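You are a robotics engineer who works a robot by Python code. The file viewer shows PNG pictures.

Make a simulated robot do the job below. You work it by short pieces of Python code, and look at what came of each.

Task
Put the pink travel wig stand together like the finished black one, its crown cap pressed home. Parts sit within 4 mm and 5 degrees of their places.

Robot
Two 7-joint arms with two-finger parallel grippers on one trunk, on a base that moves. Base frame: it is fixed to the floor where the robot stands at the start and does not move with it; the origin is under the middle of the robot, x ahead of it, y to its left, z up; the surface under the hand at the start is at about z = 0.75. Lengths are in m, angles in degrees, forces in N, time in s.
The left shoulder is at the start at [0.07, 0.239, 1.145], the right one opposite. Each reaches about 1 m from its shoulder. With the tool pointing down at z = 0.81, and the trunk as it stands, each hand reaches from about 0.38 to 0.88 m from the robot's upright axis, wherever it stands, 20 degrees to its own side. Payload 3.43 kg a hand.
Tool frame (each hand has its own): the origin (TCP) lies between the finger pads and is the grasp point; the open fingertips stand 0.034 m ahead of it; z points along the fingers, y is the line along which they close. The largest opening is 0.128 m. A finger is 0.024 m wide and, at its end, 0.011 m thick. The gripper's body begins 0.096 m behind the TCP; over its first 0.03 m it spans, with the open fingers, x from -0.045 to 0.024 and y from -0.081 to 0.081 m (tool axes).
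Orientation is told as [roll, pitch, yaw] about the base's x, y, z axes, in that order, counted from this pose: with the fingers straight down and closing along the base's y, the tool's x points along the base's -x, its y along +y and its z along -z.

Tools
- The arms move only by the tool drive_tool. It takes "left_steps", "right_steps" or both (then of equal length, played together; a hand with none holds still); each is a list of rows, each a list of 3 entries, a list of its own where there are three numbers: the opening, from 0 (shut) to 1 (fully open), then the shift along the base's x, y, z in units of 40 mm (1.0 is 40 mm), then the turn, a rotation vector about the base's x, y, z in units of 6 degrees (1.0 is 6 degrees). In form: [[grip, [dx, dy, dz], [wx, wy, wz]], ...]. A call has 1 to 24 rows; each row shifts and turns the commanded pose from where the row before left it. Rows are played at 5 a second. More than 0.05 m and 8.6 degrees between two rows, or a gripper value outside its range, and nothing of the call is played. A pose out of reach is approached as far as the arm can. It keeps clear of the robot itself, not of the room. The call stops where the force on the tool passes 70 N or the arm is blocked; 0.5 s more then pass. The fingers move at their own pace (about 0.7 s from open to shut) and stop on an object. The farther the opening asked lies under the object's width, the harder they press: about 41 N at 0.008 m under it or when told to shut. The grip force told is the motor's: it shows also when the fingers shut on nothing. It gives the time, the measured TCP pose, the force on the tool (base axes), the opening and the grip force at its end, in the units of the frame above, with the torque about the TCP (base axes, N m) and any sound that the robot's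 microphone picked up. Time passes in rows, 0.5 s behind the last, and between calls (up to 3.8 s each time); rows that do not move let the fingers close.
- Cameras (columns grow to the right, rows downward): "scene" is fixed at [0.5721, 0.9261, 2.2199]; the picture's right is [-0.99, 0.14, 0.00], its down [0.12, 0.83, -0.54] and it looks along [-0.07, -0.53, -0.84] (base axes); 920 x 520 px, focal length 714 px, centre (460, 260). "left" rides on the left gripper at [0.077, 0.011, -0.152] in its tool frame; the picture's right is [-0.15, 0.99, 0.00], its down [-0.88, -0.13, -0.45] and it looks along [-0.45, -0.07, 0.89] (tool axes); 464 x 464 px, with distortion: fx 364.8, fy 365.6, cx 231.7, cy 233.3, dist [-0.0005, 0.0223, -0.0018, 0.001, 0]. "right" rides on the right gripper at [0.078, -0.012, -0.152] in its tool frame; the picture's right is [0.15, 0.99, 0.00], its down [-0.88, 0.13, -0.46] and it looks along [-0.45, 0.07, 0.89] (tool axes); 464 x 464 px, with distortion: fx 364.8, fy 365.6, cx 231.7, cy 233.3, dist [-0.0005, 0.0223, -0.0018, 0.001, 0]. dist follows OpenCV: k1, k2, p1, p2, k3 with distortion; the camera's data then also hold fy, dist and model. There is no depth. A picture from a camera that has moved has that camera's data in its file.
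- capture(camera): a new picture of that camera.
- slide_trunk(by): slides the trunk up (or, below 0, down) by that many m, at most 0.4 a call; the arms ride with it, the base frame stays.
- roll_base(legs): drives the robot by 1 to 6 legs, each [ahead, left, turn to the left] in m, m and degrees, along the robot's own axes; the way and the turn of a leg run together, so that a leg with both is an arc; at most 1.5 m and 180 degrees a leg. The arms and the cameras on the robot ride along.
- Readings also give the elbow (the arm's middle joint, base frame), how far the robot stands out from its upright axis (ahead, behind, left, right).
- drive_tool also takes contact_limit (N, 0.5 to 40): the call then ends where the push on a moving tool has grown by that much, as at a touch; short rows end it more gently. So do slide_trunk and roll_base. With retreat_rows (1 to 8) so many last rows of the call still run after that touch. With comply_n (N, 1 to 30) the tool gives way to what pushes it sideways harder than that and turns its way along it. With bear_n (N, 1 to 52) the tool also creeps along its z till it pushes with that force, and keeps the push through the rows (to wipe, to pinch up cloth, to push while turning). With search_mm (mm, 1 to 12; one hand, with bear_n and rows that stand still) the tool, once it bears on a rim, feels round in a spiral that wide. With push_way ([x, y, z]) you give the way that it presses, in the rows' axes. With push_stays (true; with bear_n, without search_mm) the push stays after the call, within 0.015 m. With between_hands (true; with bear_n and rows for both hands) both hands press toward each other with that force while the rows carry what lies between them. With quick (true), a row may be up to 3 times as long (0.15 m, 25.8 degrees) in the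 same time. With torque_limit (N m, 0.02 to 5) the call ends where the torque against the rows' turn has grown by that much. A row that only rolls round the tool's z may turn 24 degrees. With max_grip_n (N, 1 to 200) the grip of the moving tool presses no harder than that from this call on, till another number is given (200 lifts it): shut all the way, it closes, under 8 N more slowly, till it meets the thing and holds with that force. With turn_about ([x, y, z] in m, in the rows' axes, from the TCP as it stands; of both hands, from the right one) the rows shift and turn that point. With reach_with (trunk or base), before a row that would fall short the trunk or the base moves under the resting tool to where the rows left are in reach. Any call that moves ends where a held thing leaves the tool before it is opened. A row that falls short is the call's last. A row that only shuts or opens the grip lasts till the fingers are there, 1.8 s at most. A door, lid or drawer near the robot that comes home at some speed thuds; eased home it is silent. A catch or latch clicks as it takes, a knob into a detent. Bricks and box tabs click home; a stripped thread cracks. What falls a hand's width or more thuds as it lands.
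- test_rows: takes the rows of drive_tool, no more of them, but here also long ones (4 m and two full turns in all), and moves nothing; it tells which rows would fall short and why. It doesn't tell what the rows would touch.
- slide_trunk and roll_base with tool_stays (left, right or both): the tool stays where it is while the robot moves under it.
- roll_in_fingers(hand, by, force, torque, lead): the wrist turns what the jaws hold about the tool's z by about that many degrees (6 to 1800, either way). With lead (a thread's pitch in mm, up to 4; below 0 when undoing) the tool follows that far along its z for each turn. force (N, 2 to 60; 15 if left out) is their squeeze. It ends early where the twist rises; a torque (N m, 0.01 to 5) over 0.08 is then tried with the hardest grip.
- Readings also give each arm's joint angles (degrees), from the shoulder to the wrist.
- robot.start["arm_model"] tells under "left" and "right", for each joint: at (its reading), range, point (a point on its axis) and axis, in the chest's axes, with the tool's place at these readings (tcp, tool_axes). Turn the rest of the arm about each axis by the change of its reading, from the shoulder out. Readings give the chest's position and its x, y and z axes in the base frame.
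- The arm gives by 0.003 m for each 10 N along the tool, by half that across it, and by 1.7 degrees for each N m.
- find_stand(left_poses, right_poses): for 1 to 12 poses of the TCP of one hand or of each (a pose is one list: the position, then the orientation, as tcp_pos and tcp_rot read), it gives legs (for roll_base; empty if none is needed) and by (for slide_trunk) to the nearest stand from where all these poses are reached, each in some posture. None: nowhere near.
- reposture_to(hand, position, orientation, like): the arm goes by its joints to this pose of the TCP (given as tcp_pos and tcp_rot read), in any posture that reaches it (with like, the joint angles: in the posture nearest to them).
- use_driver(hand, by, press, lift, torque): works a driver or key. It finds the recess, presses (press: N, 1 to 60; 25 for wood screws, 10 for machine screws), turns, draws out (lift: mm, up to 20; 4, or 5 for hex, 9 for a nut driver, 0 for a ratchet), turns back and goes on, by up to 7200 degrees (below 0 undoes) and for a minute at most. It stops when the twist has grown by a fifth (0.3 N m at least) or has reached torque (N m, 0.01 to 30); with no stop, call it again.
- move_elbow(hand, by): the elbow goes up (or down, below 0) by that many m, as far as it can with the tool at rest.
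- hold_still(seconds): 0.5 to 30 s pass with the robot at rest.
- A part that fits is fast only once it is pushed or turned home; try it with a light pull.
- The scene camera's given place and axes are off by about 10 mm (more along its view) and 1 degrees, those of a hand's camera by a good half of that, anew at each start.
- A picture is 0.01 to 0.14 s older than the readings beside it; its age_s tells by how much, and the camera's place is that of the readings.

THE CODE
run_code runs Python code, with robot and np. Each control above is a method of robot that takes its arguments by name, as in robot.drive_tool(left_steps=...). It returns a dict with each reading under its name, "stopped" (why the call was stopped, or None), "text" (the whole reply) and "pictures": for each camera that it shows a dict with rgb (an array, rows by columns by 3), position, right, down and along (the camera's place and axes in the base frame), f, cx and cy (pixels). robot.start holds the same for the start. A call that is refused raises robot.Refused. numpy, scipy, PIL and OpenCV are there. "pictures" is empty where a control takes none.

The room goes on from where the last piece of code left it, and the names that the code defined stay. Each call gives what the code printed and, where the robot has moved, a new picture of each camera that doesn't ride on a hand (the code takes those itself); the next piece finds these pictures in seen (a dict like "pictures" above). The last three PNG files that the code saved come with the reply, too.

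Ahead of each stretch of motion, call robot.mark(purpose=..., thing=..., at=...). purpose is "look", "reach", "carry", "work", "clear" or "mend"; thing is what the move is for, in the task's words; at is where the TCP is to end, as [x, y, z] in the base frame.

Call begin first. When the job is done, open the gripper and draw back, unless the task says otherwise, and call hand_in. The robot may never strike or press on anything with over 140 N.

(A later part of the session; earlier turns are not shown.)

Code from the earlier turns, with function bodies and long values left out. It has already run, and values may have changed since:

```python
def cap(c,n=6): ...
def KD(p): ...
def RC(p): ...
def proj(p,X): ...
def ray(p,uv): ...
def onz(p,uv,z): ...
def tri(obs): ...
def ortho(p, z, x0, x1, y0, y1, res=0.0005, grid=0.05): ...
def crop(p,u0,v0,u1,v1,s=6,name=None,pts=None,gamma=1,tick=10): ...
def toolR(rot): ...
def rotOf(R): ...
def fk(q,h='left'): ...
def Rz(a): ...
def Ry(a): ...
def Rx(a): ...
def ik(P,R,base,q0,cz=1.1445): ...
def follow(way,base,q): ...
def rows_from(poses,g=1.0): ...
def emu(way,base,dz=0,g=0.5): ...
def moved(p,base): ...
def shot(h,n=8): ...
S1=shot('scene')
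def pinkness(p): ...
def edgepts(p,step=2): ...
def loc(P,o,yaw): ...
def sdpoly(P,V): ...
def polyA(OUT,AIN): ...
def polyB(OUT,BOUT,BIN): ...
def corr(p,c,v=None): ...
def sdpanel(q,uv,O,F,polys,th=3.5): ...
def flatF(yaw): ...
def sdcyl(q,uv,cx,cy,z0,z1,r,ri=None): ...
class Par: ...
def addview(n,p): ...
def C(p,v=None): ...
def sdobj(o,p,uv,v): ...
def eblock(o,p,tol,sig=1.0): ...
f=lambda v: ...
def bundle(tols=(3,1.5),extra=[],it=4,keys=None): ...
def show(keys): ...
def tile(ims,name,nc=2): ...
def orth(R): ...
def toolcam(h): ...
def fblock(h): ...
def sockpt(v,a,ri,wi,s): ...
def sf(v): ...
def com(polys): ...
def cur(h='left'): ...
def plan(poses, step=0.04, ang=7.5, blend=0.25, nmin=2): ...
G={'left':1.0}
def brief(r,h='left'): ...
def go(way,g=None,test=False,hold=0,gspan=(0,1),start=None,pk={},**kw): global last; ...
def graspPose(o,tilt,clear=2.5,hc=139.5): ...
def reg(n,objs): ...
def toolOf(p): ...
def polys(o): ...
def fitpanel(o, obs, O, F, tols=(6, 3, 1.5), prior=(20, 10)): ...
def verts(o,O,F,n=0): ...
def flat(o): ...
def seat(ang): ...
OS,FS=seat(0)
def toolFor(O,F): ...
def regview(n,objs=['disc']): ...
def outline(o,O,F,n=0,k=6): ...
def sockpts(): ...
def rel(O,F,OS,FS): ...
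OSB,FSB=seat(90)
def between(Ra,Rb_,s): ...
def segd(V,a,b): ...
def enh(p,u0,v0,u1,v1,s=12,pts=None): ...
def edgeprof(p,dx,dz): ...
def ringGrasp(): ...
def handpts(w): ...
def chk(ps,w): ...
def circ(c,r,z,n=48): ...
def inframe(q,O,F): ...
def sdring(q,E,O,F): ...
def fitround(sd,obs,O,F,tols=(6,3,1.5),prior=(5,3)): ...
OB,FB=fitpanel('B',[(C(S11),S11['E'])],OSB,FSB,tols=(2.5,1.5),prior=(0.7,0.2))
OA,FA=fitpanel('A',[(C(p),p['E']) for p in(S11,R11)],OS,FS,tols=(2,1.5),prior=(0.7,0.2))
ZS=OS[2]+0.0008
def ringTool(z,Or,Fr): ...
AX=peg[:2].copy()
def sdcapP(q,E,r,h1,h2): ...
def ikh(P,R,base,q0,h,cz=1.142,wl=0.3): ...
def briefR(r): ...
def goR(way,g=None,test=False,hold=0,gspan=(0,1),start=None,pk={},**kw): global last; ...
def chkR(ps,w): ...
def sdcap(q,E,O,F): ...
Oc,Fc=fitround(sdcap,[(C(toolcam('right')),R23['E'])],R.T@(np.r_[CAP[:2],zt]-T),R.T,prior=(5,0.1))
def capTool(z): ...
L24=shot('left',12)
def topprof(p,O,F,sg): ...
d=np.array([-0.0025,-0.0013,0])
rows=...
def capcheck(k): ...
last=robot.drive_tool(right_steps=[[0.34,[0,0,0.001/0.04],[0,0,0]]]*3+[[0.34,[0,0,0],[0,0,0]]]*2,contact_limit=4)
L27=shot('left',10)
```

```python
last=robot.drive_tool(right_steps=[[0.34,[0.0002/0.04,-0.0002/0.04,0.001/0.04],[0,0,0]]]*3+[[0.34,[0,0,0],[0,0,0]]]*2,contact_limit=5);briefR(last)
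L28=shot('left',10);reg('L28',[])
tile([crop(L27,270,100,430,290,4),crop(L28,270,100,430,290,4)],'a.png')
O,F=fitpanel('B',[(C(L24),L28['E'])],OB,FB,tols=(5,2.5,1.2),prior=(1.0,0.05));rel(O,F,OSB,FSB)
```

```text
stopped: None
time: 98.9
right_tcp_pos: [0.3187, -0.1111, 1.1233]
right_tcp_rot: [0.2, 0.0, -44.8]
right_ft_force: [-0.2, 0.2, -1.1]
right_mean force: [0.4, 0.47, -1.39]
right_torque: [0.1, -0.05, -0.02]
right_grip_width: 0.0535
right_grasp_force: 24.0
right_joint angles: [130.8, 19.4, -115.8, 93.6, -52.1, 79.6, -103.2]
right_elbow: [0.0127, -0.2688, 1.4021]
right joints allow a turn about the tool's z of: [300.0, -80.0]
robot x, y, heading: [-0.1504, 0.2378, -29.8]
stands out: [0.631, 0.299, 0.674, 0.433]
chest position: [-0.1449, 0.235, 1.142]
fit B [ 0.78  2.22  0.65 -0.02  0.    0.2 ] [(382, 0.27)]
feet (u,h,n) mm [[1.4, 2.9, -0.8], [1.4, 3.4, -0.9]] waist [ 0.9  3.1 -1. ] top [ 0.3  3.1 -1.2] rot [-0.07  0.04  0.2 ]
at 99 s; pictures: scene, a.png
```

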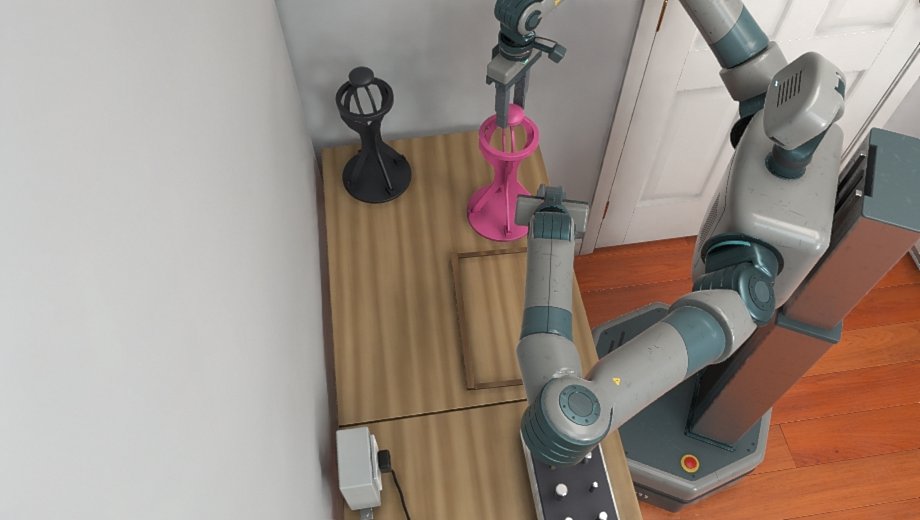

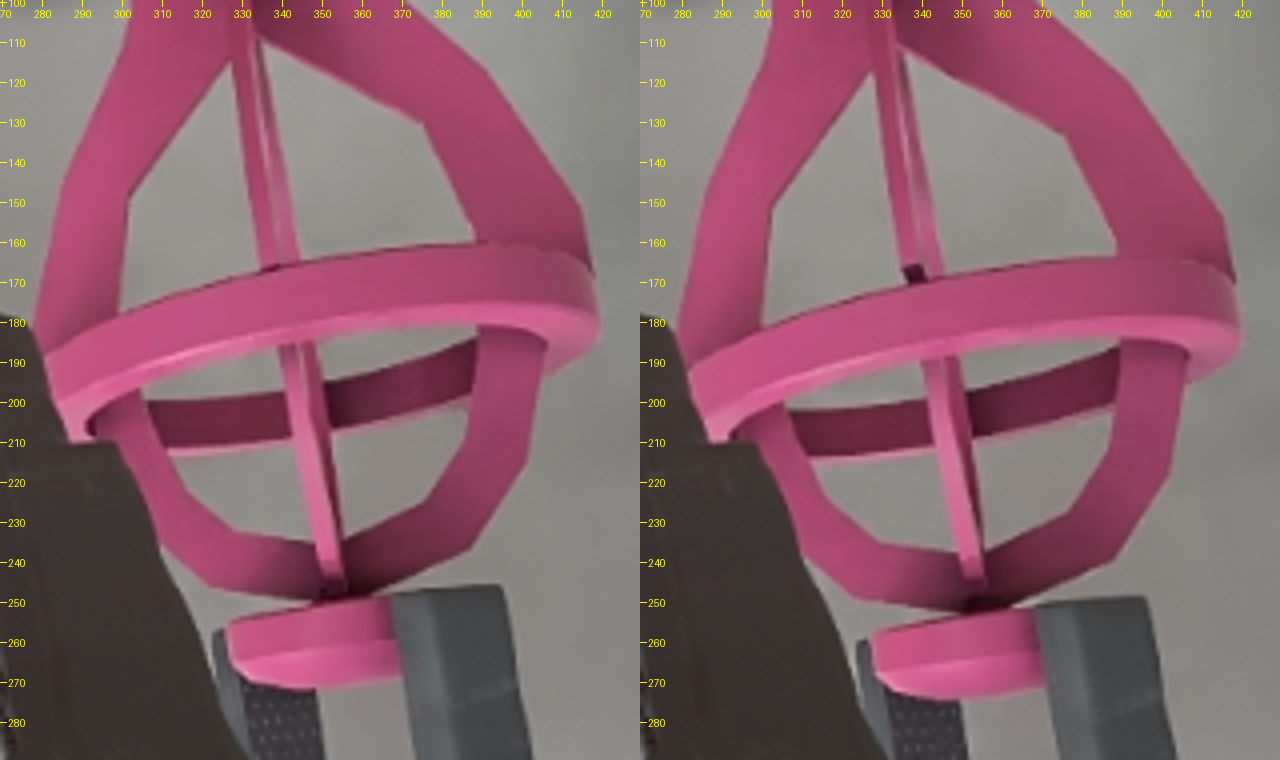

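```python
robot.mark(purpose="work",thing="crown cap",at=[0.318,-0.111,1.121])
last=robot.drive_tool(right_steps=[[0.34,[0,0,-0.0014/0.04],[0,0,0]]]*3+[[0.34,[0,0,0],[0,0,0]]]*2,contact_limit=8);briefR(last)
T,R=cur('right')
wayR=[(T+[0,0,0.05],R),(T+[-0.09,-0.01,0.085],R)]
ps=goR(wayR,0.65,test=True,pk=dict(step=0.03));chkR(ps,0.083)
robot.mark(purpose="clear",thing="crown cap",at=wayR[-1][0].tolist())
last=robot.drive_tool(right_steps=[[0.65,[0,0,0],[0,0,0]]]);G['right']=0.65;print(last['right_grip_width'])
assert last['right_grip_width']>0.075
goR(wayR,pk=dict(step=0.03))
L29=shot('left',10);reg('L29',[]);S29=shot('scene',10);reg('S29',[]);R29=shot('right',10);regview('R29',['disc'])
obs=[(C(L24),L29['E']),(C(S29),S29['E']),(C(R29),R29['E'])]
O,F=fitpanel('B',obs,OB,FB,tols=(3,1.2),prior=(1.0,0.3));rel(O,F,OSB,FSB)
O,F=fitpanel('A',obs,OA,FA,tols=(2,1.2),prior=(1.0,0.3));rel(O,F,OS,FS)
O,F=fitround(sdring,obs,np.r_[AX,ZS+0.262],np.eye(3),tols=(3,1.5));print('ring',(O-OS)*1000,F[:,2])
O,F=fitround(sdcap,obs,np.r_[AX,ZS+0.329],np.eye(3),tols=(3,1.5));print('cap',(O-OS)*1000,F[:,2])
crop(S29,320,55,560,260,5,'a.png');crop(L29,240,0,464,300,4,tick=20).rotate(180).save('b.png');crop(R29,100,60,464,380,3,'c.png',tick=20)
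print('black stand change',np.abs(S29['rgbf'][60:205,330:415].mean(2)/S29['rgbf'][60:205,330:415].mean()-S1['rgbf'][60:205,330:415].mean(2)/S1['rgbf'][60:205,330:415].mean()).mean())
```

```text
stopped: None
time: 100.1
right_tcp_pos: [0.3177, -0.1099, 1.1202]
right_tcp_rot: [0.1, 0.0, -44.8]
right_ft_force: [-0.8, -0.4, 2.3]
right_mean force: [-0.59, 0.11, 1.56]
right_torque: [0.1, -0.01, -0.01]
right_grip_width: 0.0535
right_grasp_force: 23.6
right_joint angles: [130.5, 19.3, -115.9, 93.8, -52.3, 79.4, -103.0]
right_elbow: [0.0132, -0.2657, 1.4011]
right joints allow a turn about the tool's z of: [290.0, -80.0]
robot x, y, heading: [-0.1504, 0.2378, -29.8]
stands out: [0.631, 0.299, 0.674, 0.432]
chest position: [-0.1454, 0.2353, 1.1421]
6 rows: every row is in reach
[ 0.318 -0.11   1.12 ] hand 0.024 fore 0.258 ymin -0.200 [ 129.   19. -116.   92.  -53.   80. -104.] [ 0.019 -0.263  1.396]
[ 0.318 -0.11   1.135] hand 0.033 fore 0.273 ymin -0.200 [ 130.   19. -115.   91.  -52.   82. -104.] [ 0.016 -0.261  1.4  ]
[ 0.313 -0.111  1.161] hand 0.047 fore 0.299 ymin -0.200 [ 132.   19. -114.   89.  -51.   84. -105.] [ 0.008 -0.258  1.409]
[ 0.296 -0.113  1.178] hand 0.052 fore 0.317 ymin -0.202 [ 134.   21. -113.   91.  -50.   86. -105.] [-0.008 -0.263  1.417]
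[ 0.269 -0.116  1.189] hand 0.061 fore 0.331 ymin -0.205 [ 136.   24. -113.   95.  -49.   86. -103.] [-0.031 -0.273  1.424]
[ 0.242 -0.119  1.2  ] hand 0.077 fore 0.347 ymin -0.208 [ 138.   26. -112.   99.  -48.   87. -102.] [-0.055 -0.282  1.429]
[ 0.228 -0.12   1.205] hand 0.088 fore 0.355 ymin -0.210 [ 139.   28. -112.  100.  -48.   88. -102.] [-0.067 -0.287  1.431]
0.0837
stopped: None
time: 102.5
right_tcp_pos: [0.2279, -0.1205, 1.2041]
right_tcp_rot: [0.2, -0.3, -44.7]
right_ft_force: [-0.5, -0.4, 0.5]
right_torque: [0.01, 0.02, -0.02]
right_grip_width: 0.0837
right_grasp_force: 0.0
right_joint angles: [140.9, 28.0, -112.8, 101.8, -46.6, 86.7, -101.6]
right_elbow: [-0.0731, -0.2864, 1.4378]
right joints allow a turn about the tool's z of: [300.0, -80.0]
robot x, y, heading: [-0.1504, 0.2378, -29.8]
stands out: [0.557, 0.299, 0.673, 0.492]
chest position: [-0.1452, 0.235, 1.1421]
R29 [ 0.7  -0.64  0.45  0.14 -0.13 -0.07] [(121, np.float64(0.25))]
fit B [ 0.97 -0.49  0.95 -1.19  0.09  0.04] [(373, 0.34), (68, 0.34), (8, 0.67)]
feet (u,h,n) mm [[1.2, 0.4, 2.5], [1.2, 0.5, 2.2]] waist [ 1.1  0.4 -0.7] top [ 1.   0.4 -4.8] rot [-1.25  0.12  0.04]
fit A [ 0.11 -1.39  0.05 -0.01 -0.03  0.19] [(6, 0.5), (14, 0.62), (69, 0.46)]
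feet (u,h,n) mm [[0.3, -0.7, -0.0], [0.3, -0.1, 0.1]] waist [-0.2 -0.4 -0.1] top [-0.9 -0.4 -0.3] rot [-0.06 -0.06  0.22]
fit [-1.9  -1.65  0.16 -0.06 -0.13] [(101, 0.45), (57, 0.53), (138, 0.36)]
ring [ -1.43908717  -1.30905827 262.96022106] [-0.00227478  0.00109425  0.99999681]
fit [-1.51 -1.86  0.44 -4.38  1.42] [(27, 0.61), (27, 0.58), (32, 0.37)]
cap [ -1.05108768  -1.52208891 330.24138558] [0.02481657 0.07644208 0.99676514]
black stand change 0.04054198267564409
at 103 s; pictures: scene, a.png, b.png, c.png
```

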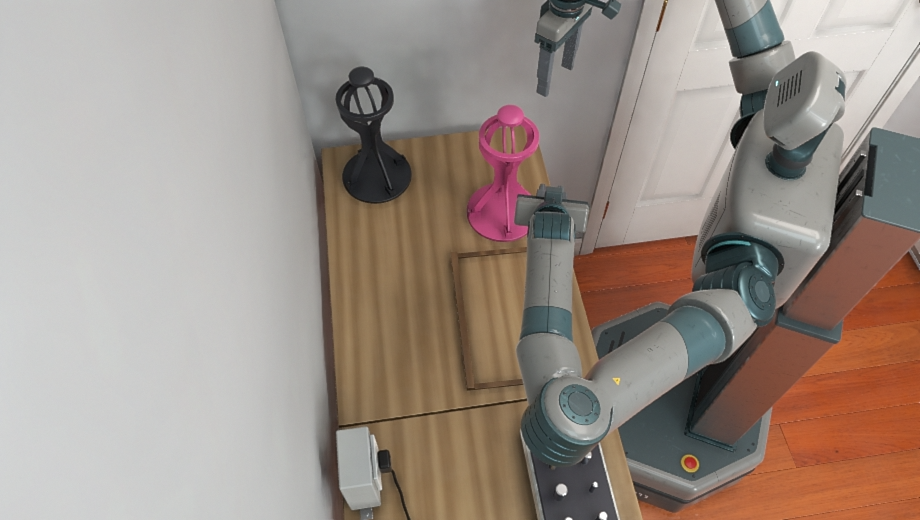

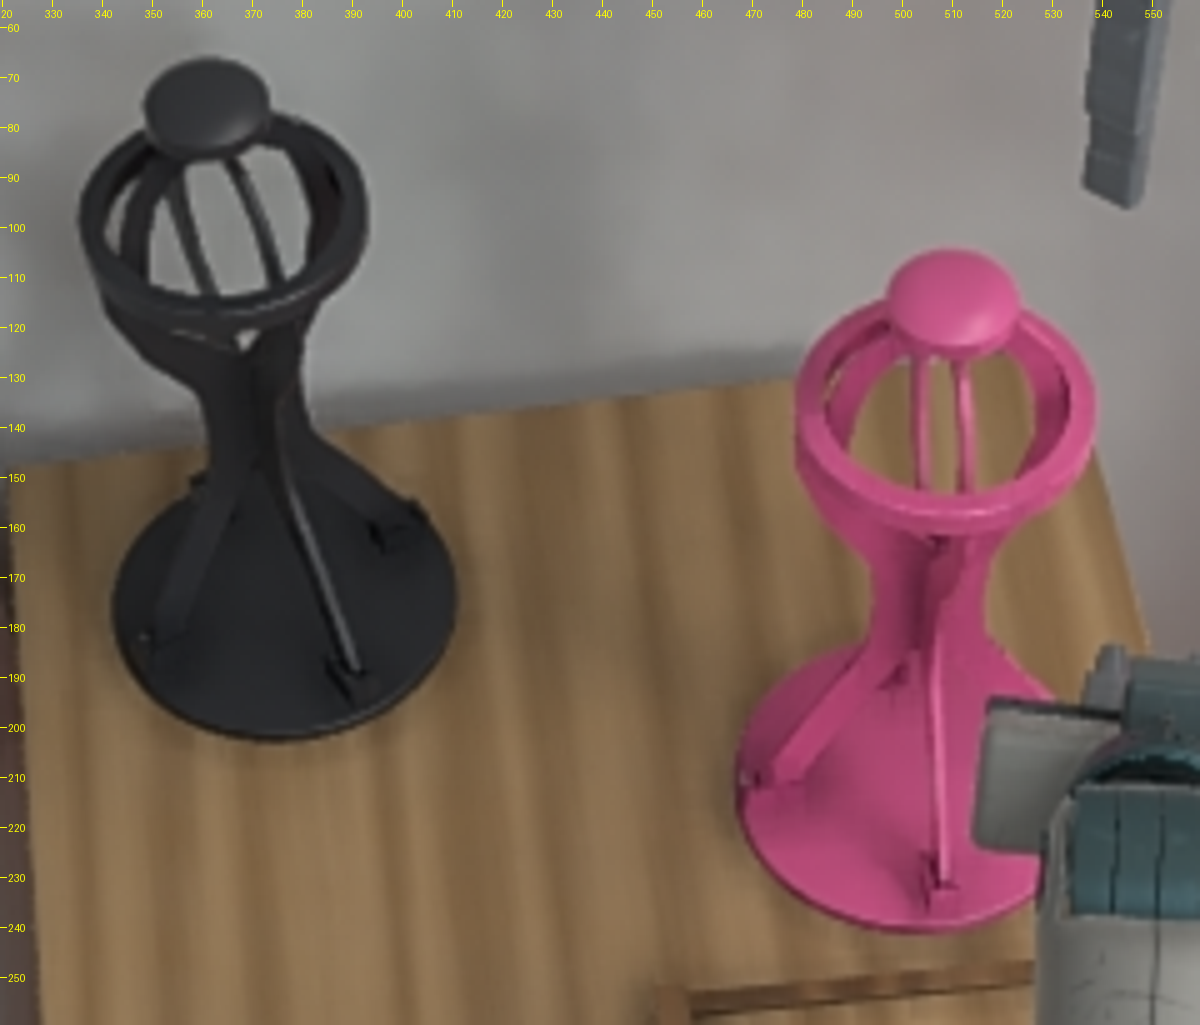

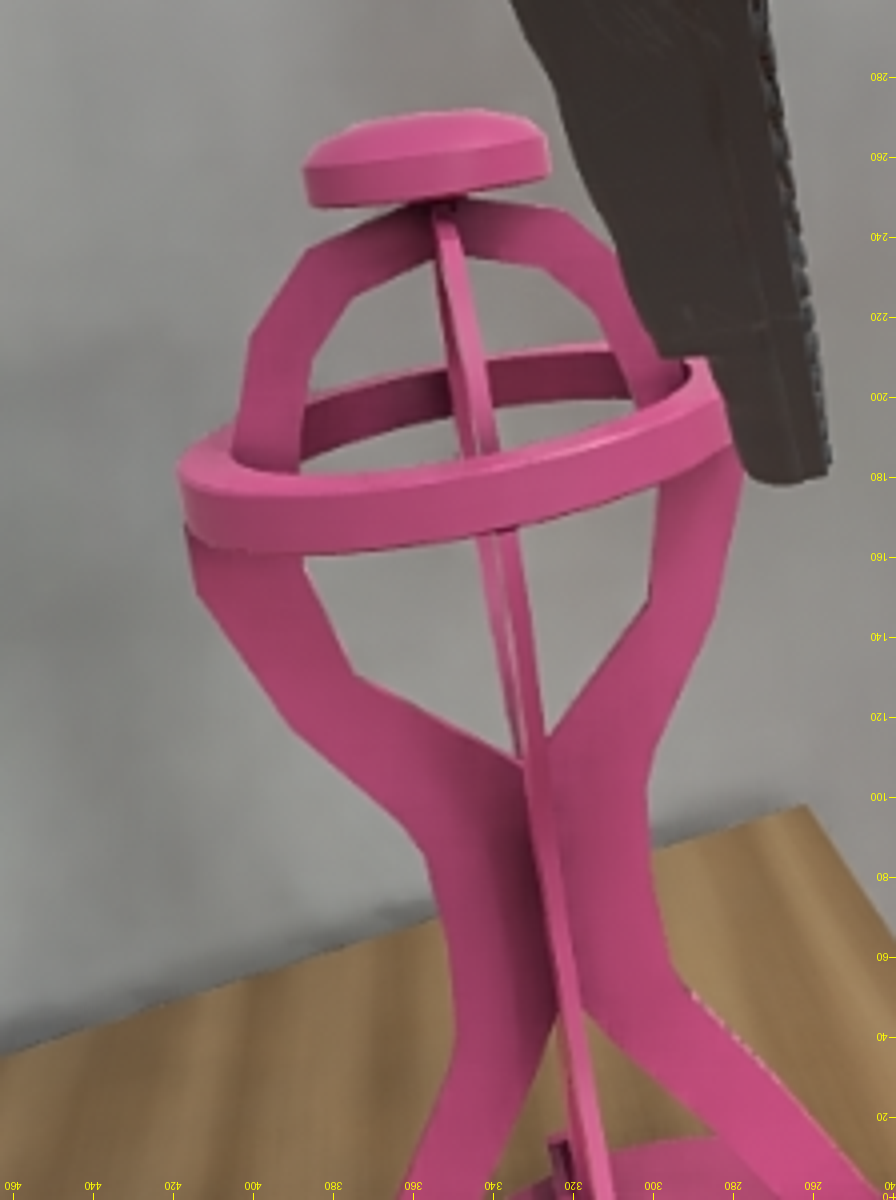

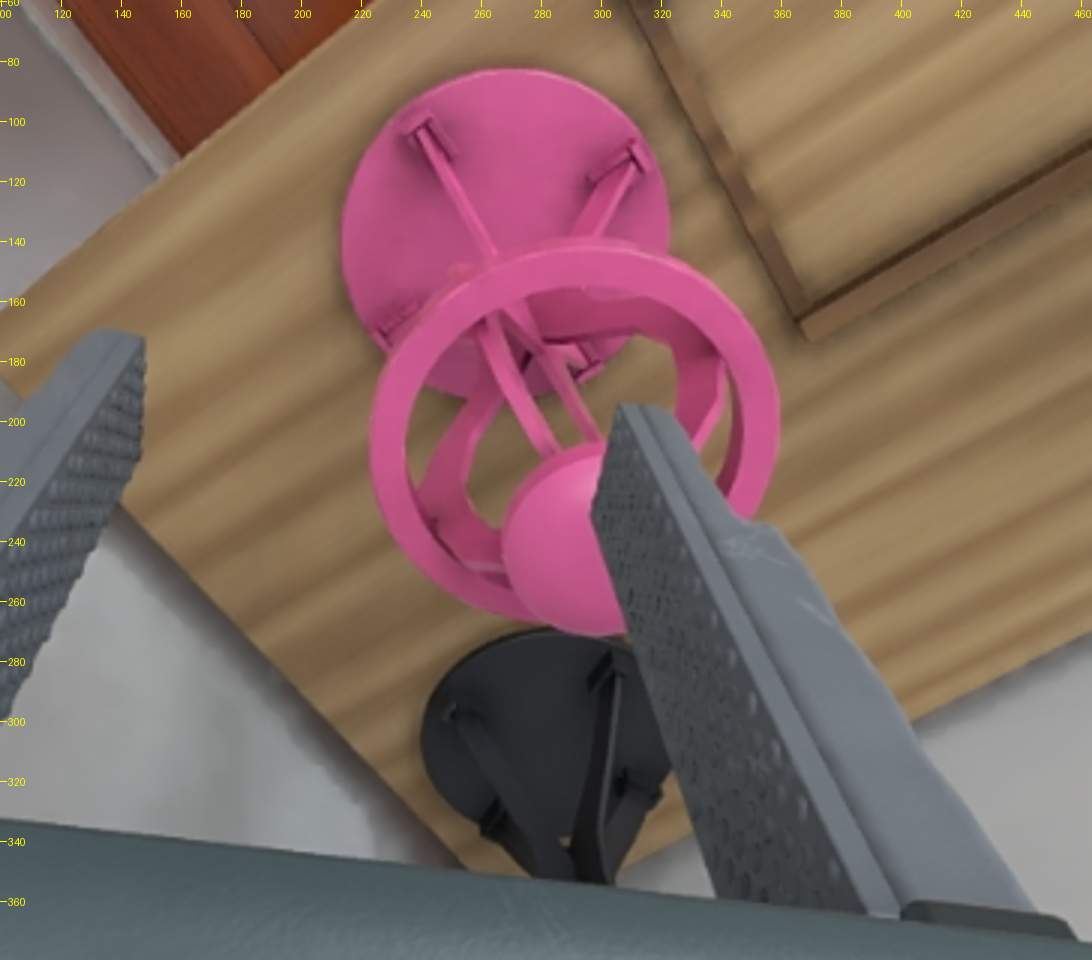

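```python
c0=O.copy()
def capc(Rm): return np.vstack([c0+circ([0,0],0.0277,z,36)@Rm.T for z in(-0.0005,0.0085)])
near=lambda X:X[X[:,1]>c0[1]-0.001]
tile([crop(L29,315,235,397,280,13,pts=proj(C(L24),near(capc(np.eye(3))))),crop(L29,315,235,397,280,13,pts=proj(C(L24),near(capc(F))))],'a.png',1)
topprof(R29,OSB,FSB,1);edgeprof(R29,0,0)
```

```text
n -6.0 -5.4 -4.8 -4.2 -3.6 -3.0 -2.4 -1.8 -1.2 -0.6 -0.0  0.6  1.2  1.8  2.4  3.0  3.6  4.2  4.8  5.4  6.0
 282  100   96   95  101  114  120  120  118  119  119  120  120  121  122  123  117  102   89   87   90   92
 290   93   92   94  107  126  135  136  135  135  135  135  134  133  135  135  116   86   72   72   74   79
 298   93   91   92  109  134  146  145  145  145  145  142  137  136  136  125   98   76   71   68   62   57
 305  101  101  100  111  136  151  151  151  151  151  146  138  134  131  117   95   83   83   85   86   88
 310   91   91   92  105  132  149  151  151  151  151  150  147  146  138  108   82   79   82   82   82   81
 314   96   95   97  108  133  149  153  154  154  154  151  146  143  136  114   93   89   88   86   85   85
   n -9.0 -8.2 -7.5 -6.8 -6.0 -5.2 -4.5 -3.8 -3.0 -2.2 -1.5 -0.8  0.0  0.8  1.5  2.2  3.0  3.8  4.5  5.2  6.0
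   5   97   99   96   88   74   70   80   97  109  111  106  100   92   79   65   63   72   84   91   96  104
  15   96  105  106  101   88   69   68   91  118  132  134  129  118  101   80   61   63   82   99  105  106
  28   82   84   87   88   85   76   68   77  107  136  144  142  135  122  103   82   65   63   82  101  108
  40   88   87   85   80   74   71   74   91  117  137  143  141  136  126  116  107   95   79   73   83   98
  55  102  100   99   97   95   94   96  107  124  137  141  141  143  148  151  147  132  117  109  109  112
  70  118  118  117  117  116  116  117  122  130  137  139  138  140  146  153  153  145  135  130  129  129
  85  125  125  124  124  123  123  124  127  133  139  142  141  143  148  154  154  148  139  134  133  133
 100  128  128  128  127  127  127  128  129  133  136  138  138  138  143  149  150  145  137  133  132  133
 110  132  130  130  130  130  130  131  133  136  140  142  141  143  147  153  156  150  141  135  134  134
 175  144  144  144  144  144  145  145  145  145  145  145  146  146  146  146  146  147  147  147  147  147
 185  145  145  145  144  144  144  143  143  143  144  144  145  145  145  145  145  146  146  147  148  148
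at 103 s; pictures: a.png
```

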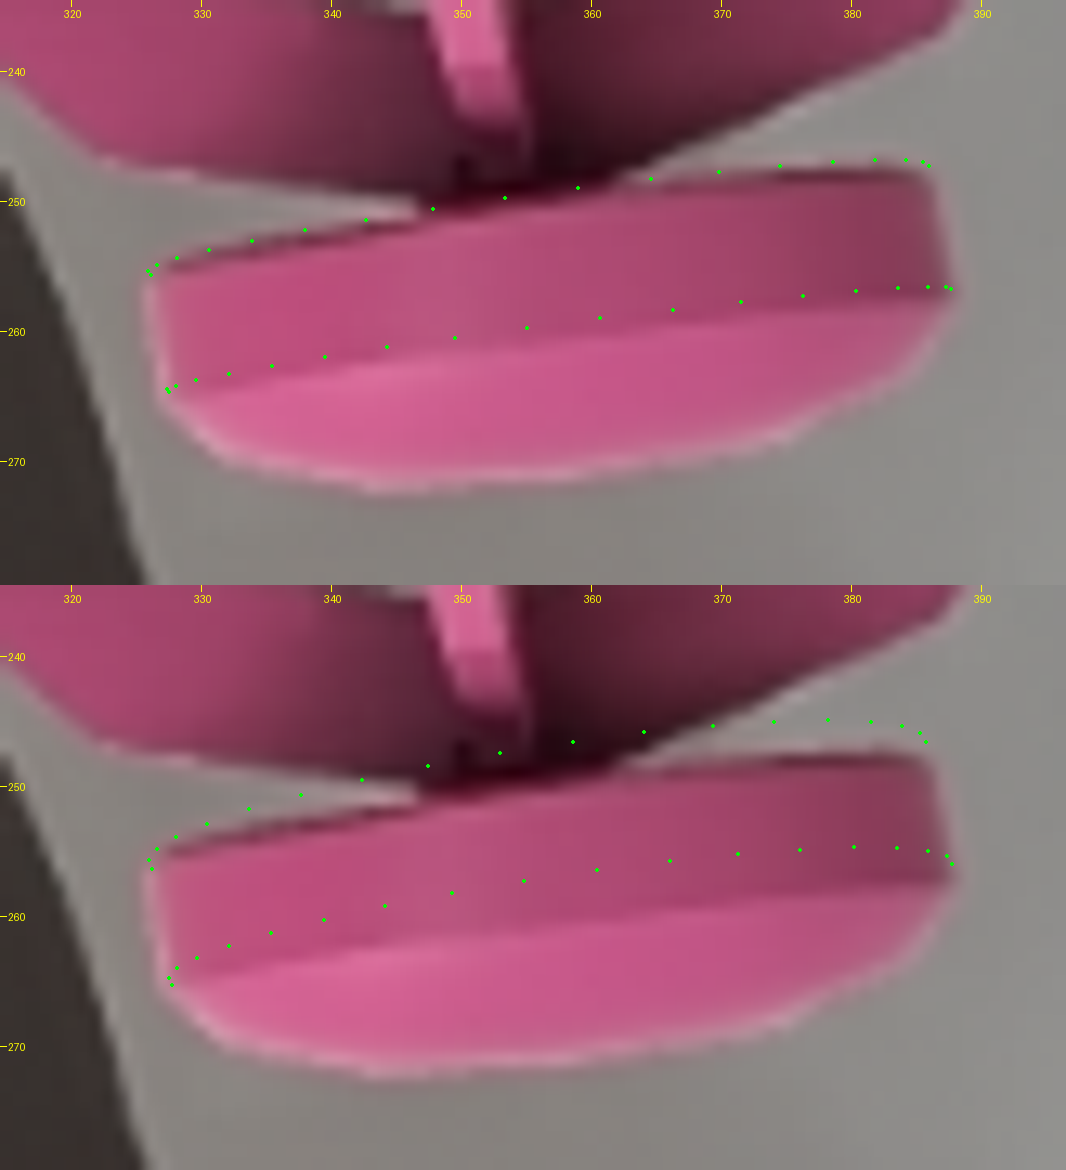

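Request:
hand_in()

```text
Handed in.
```

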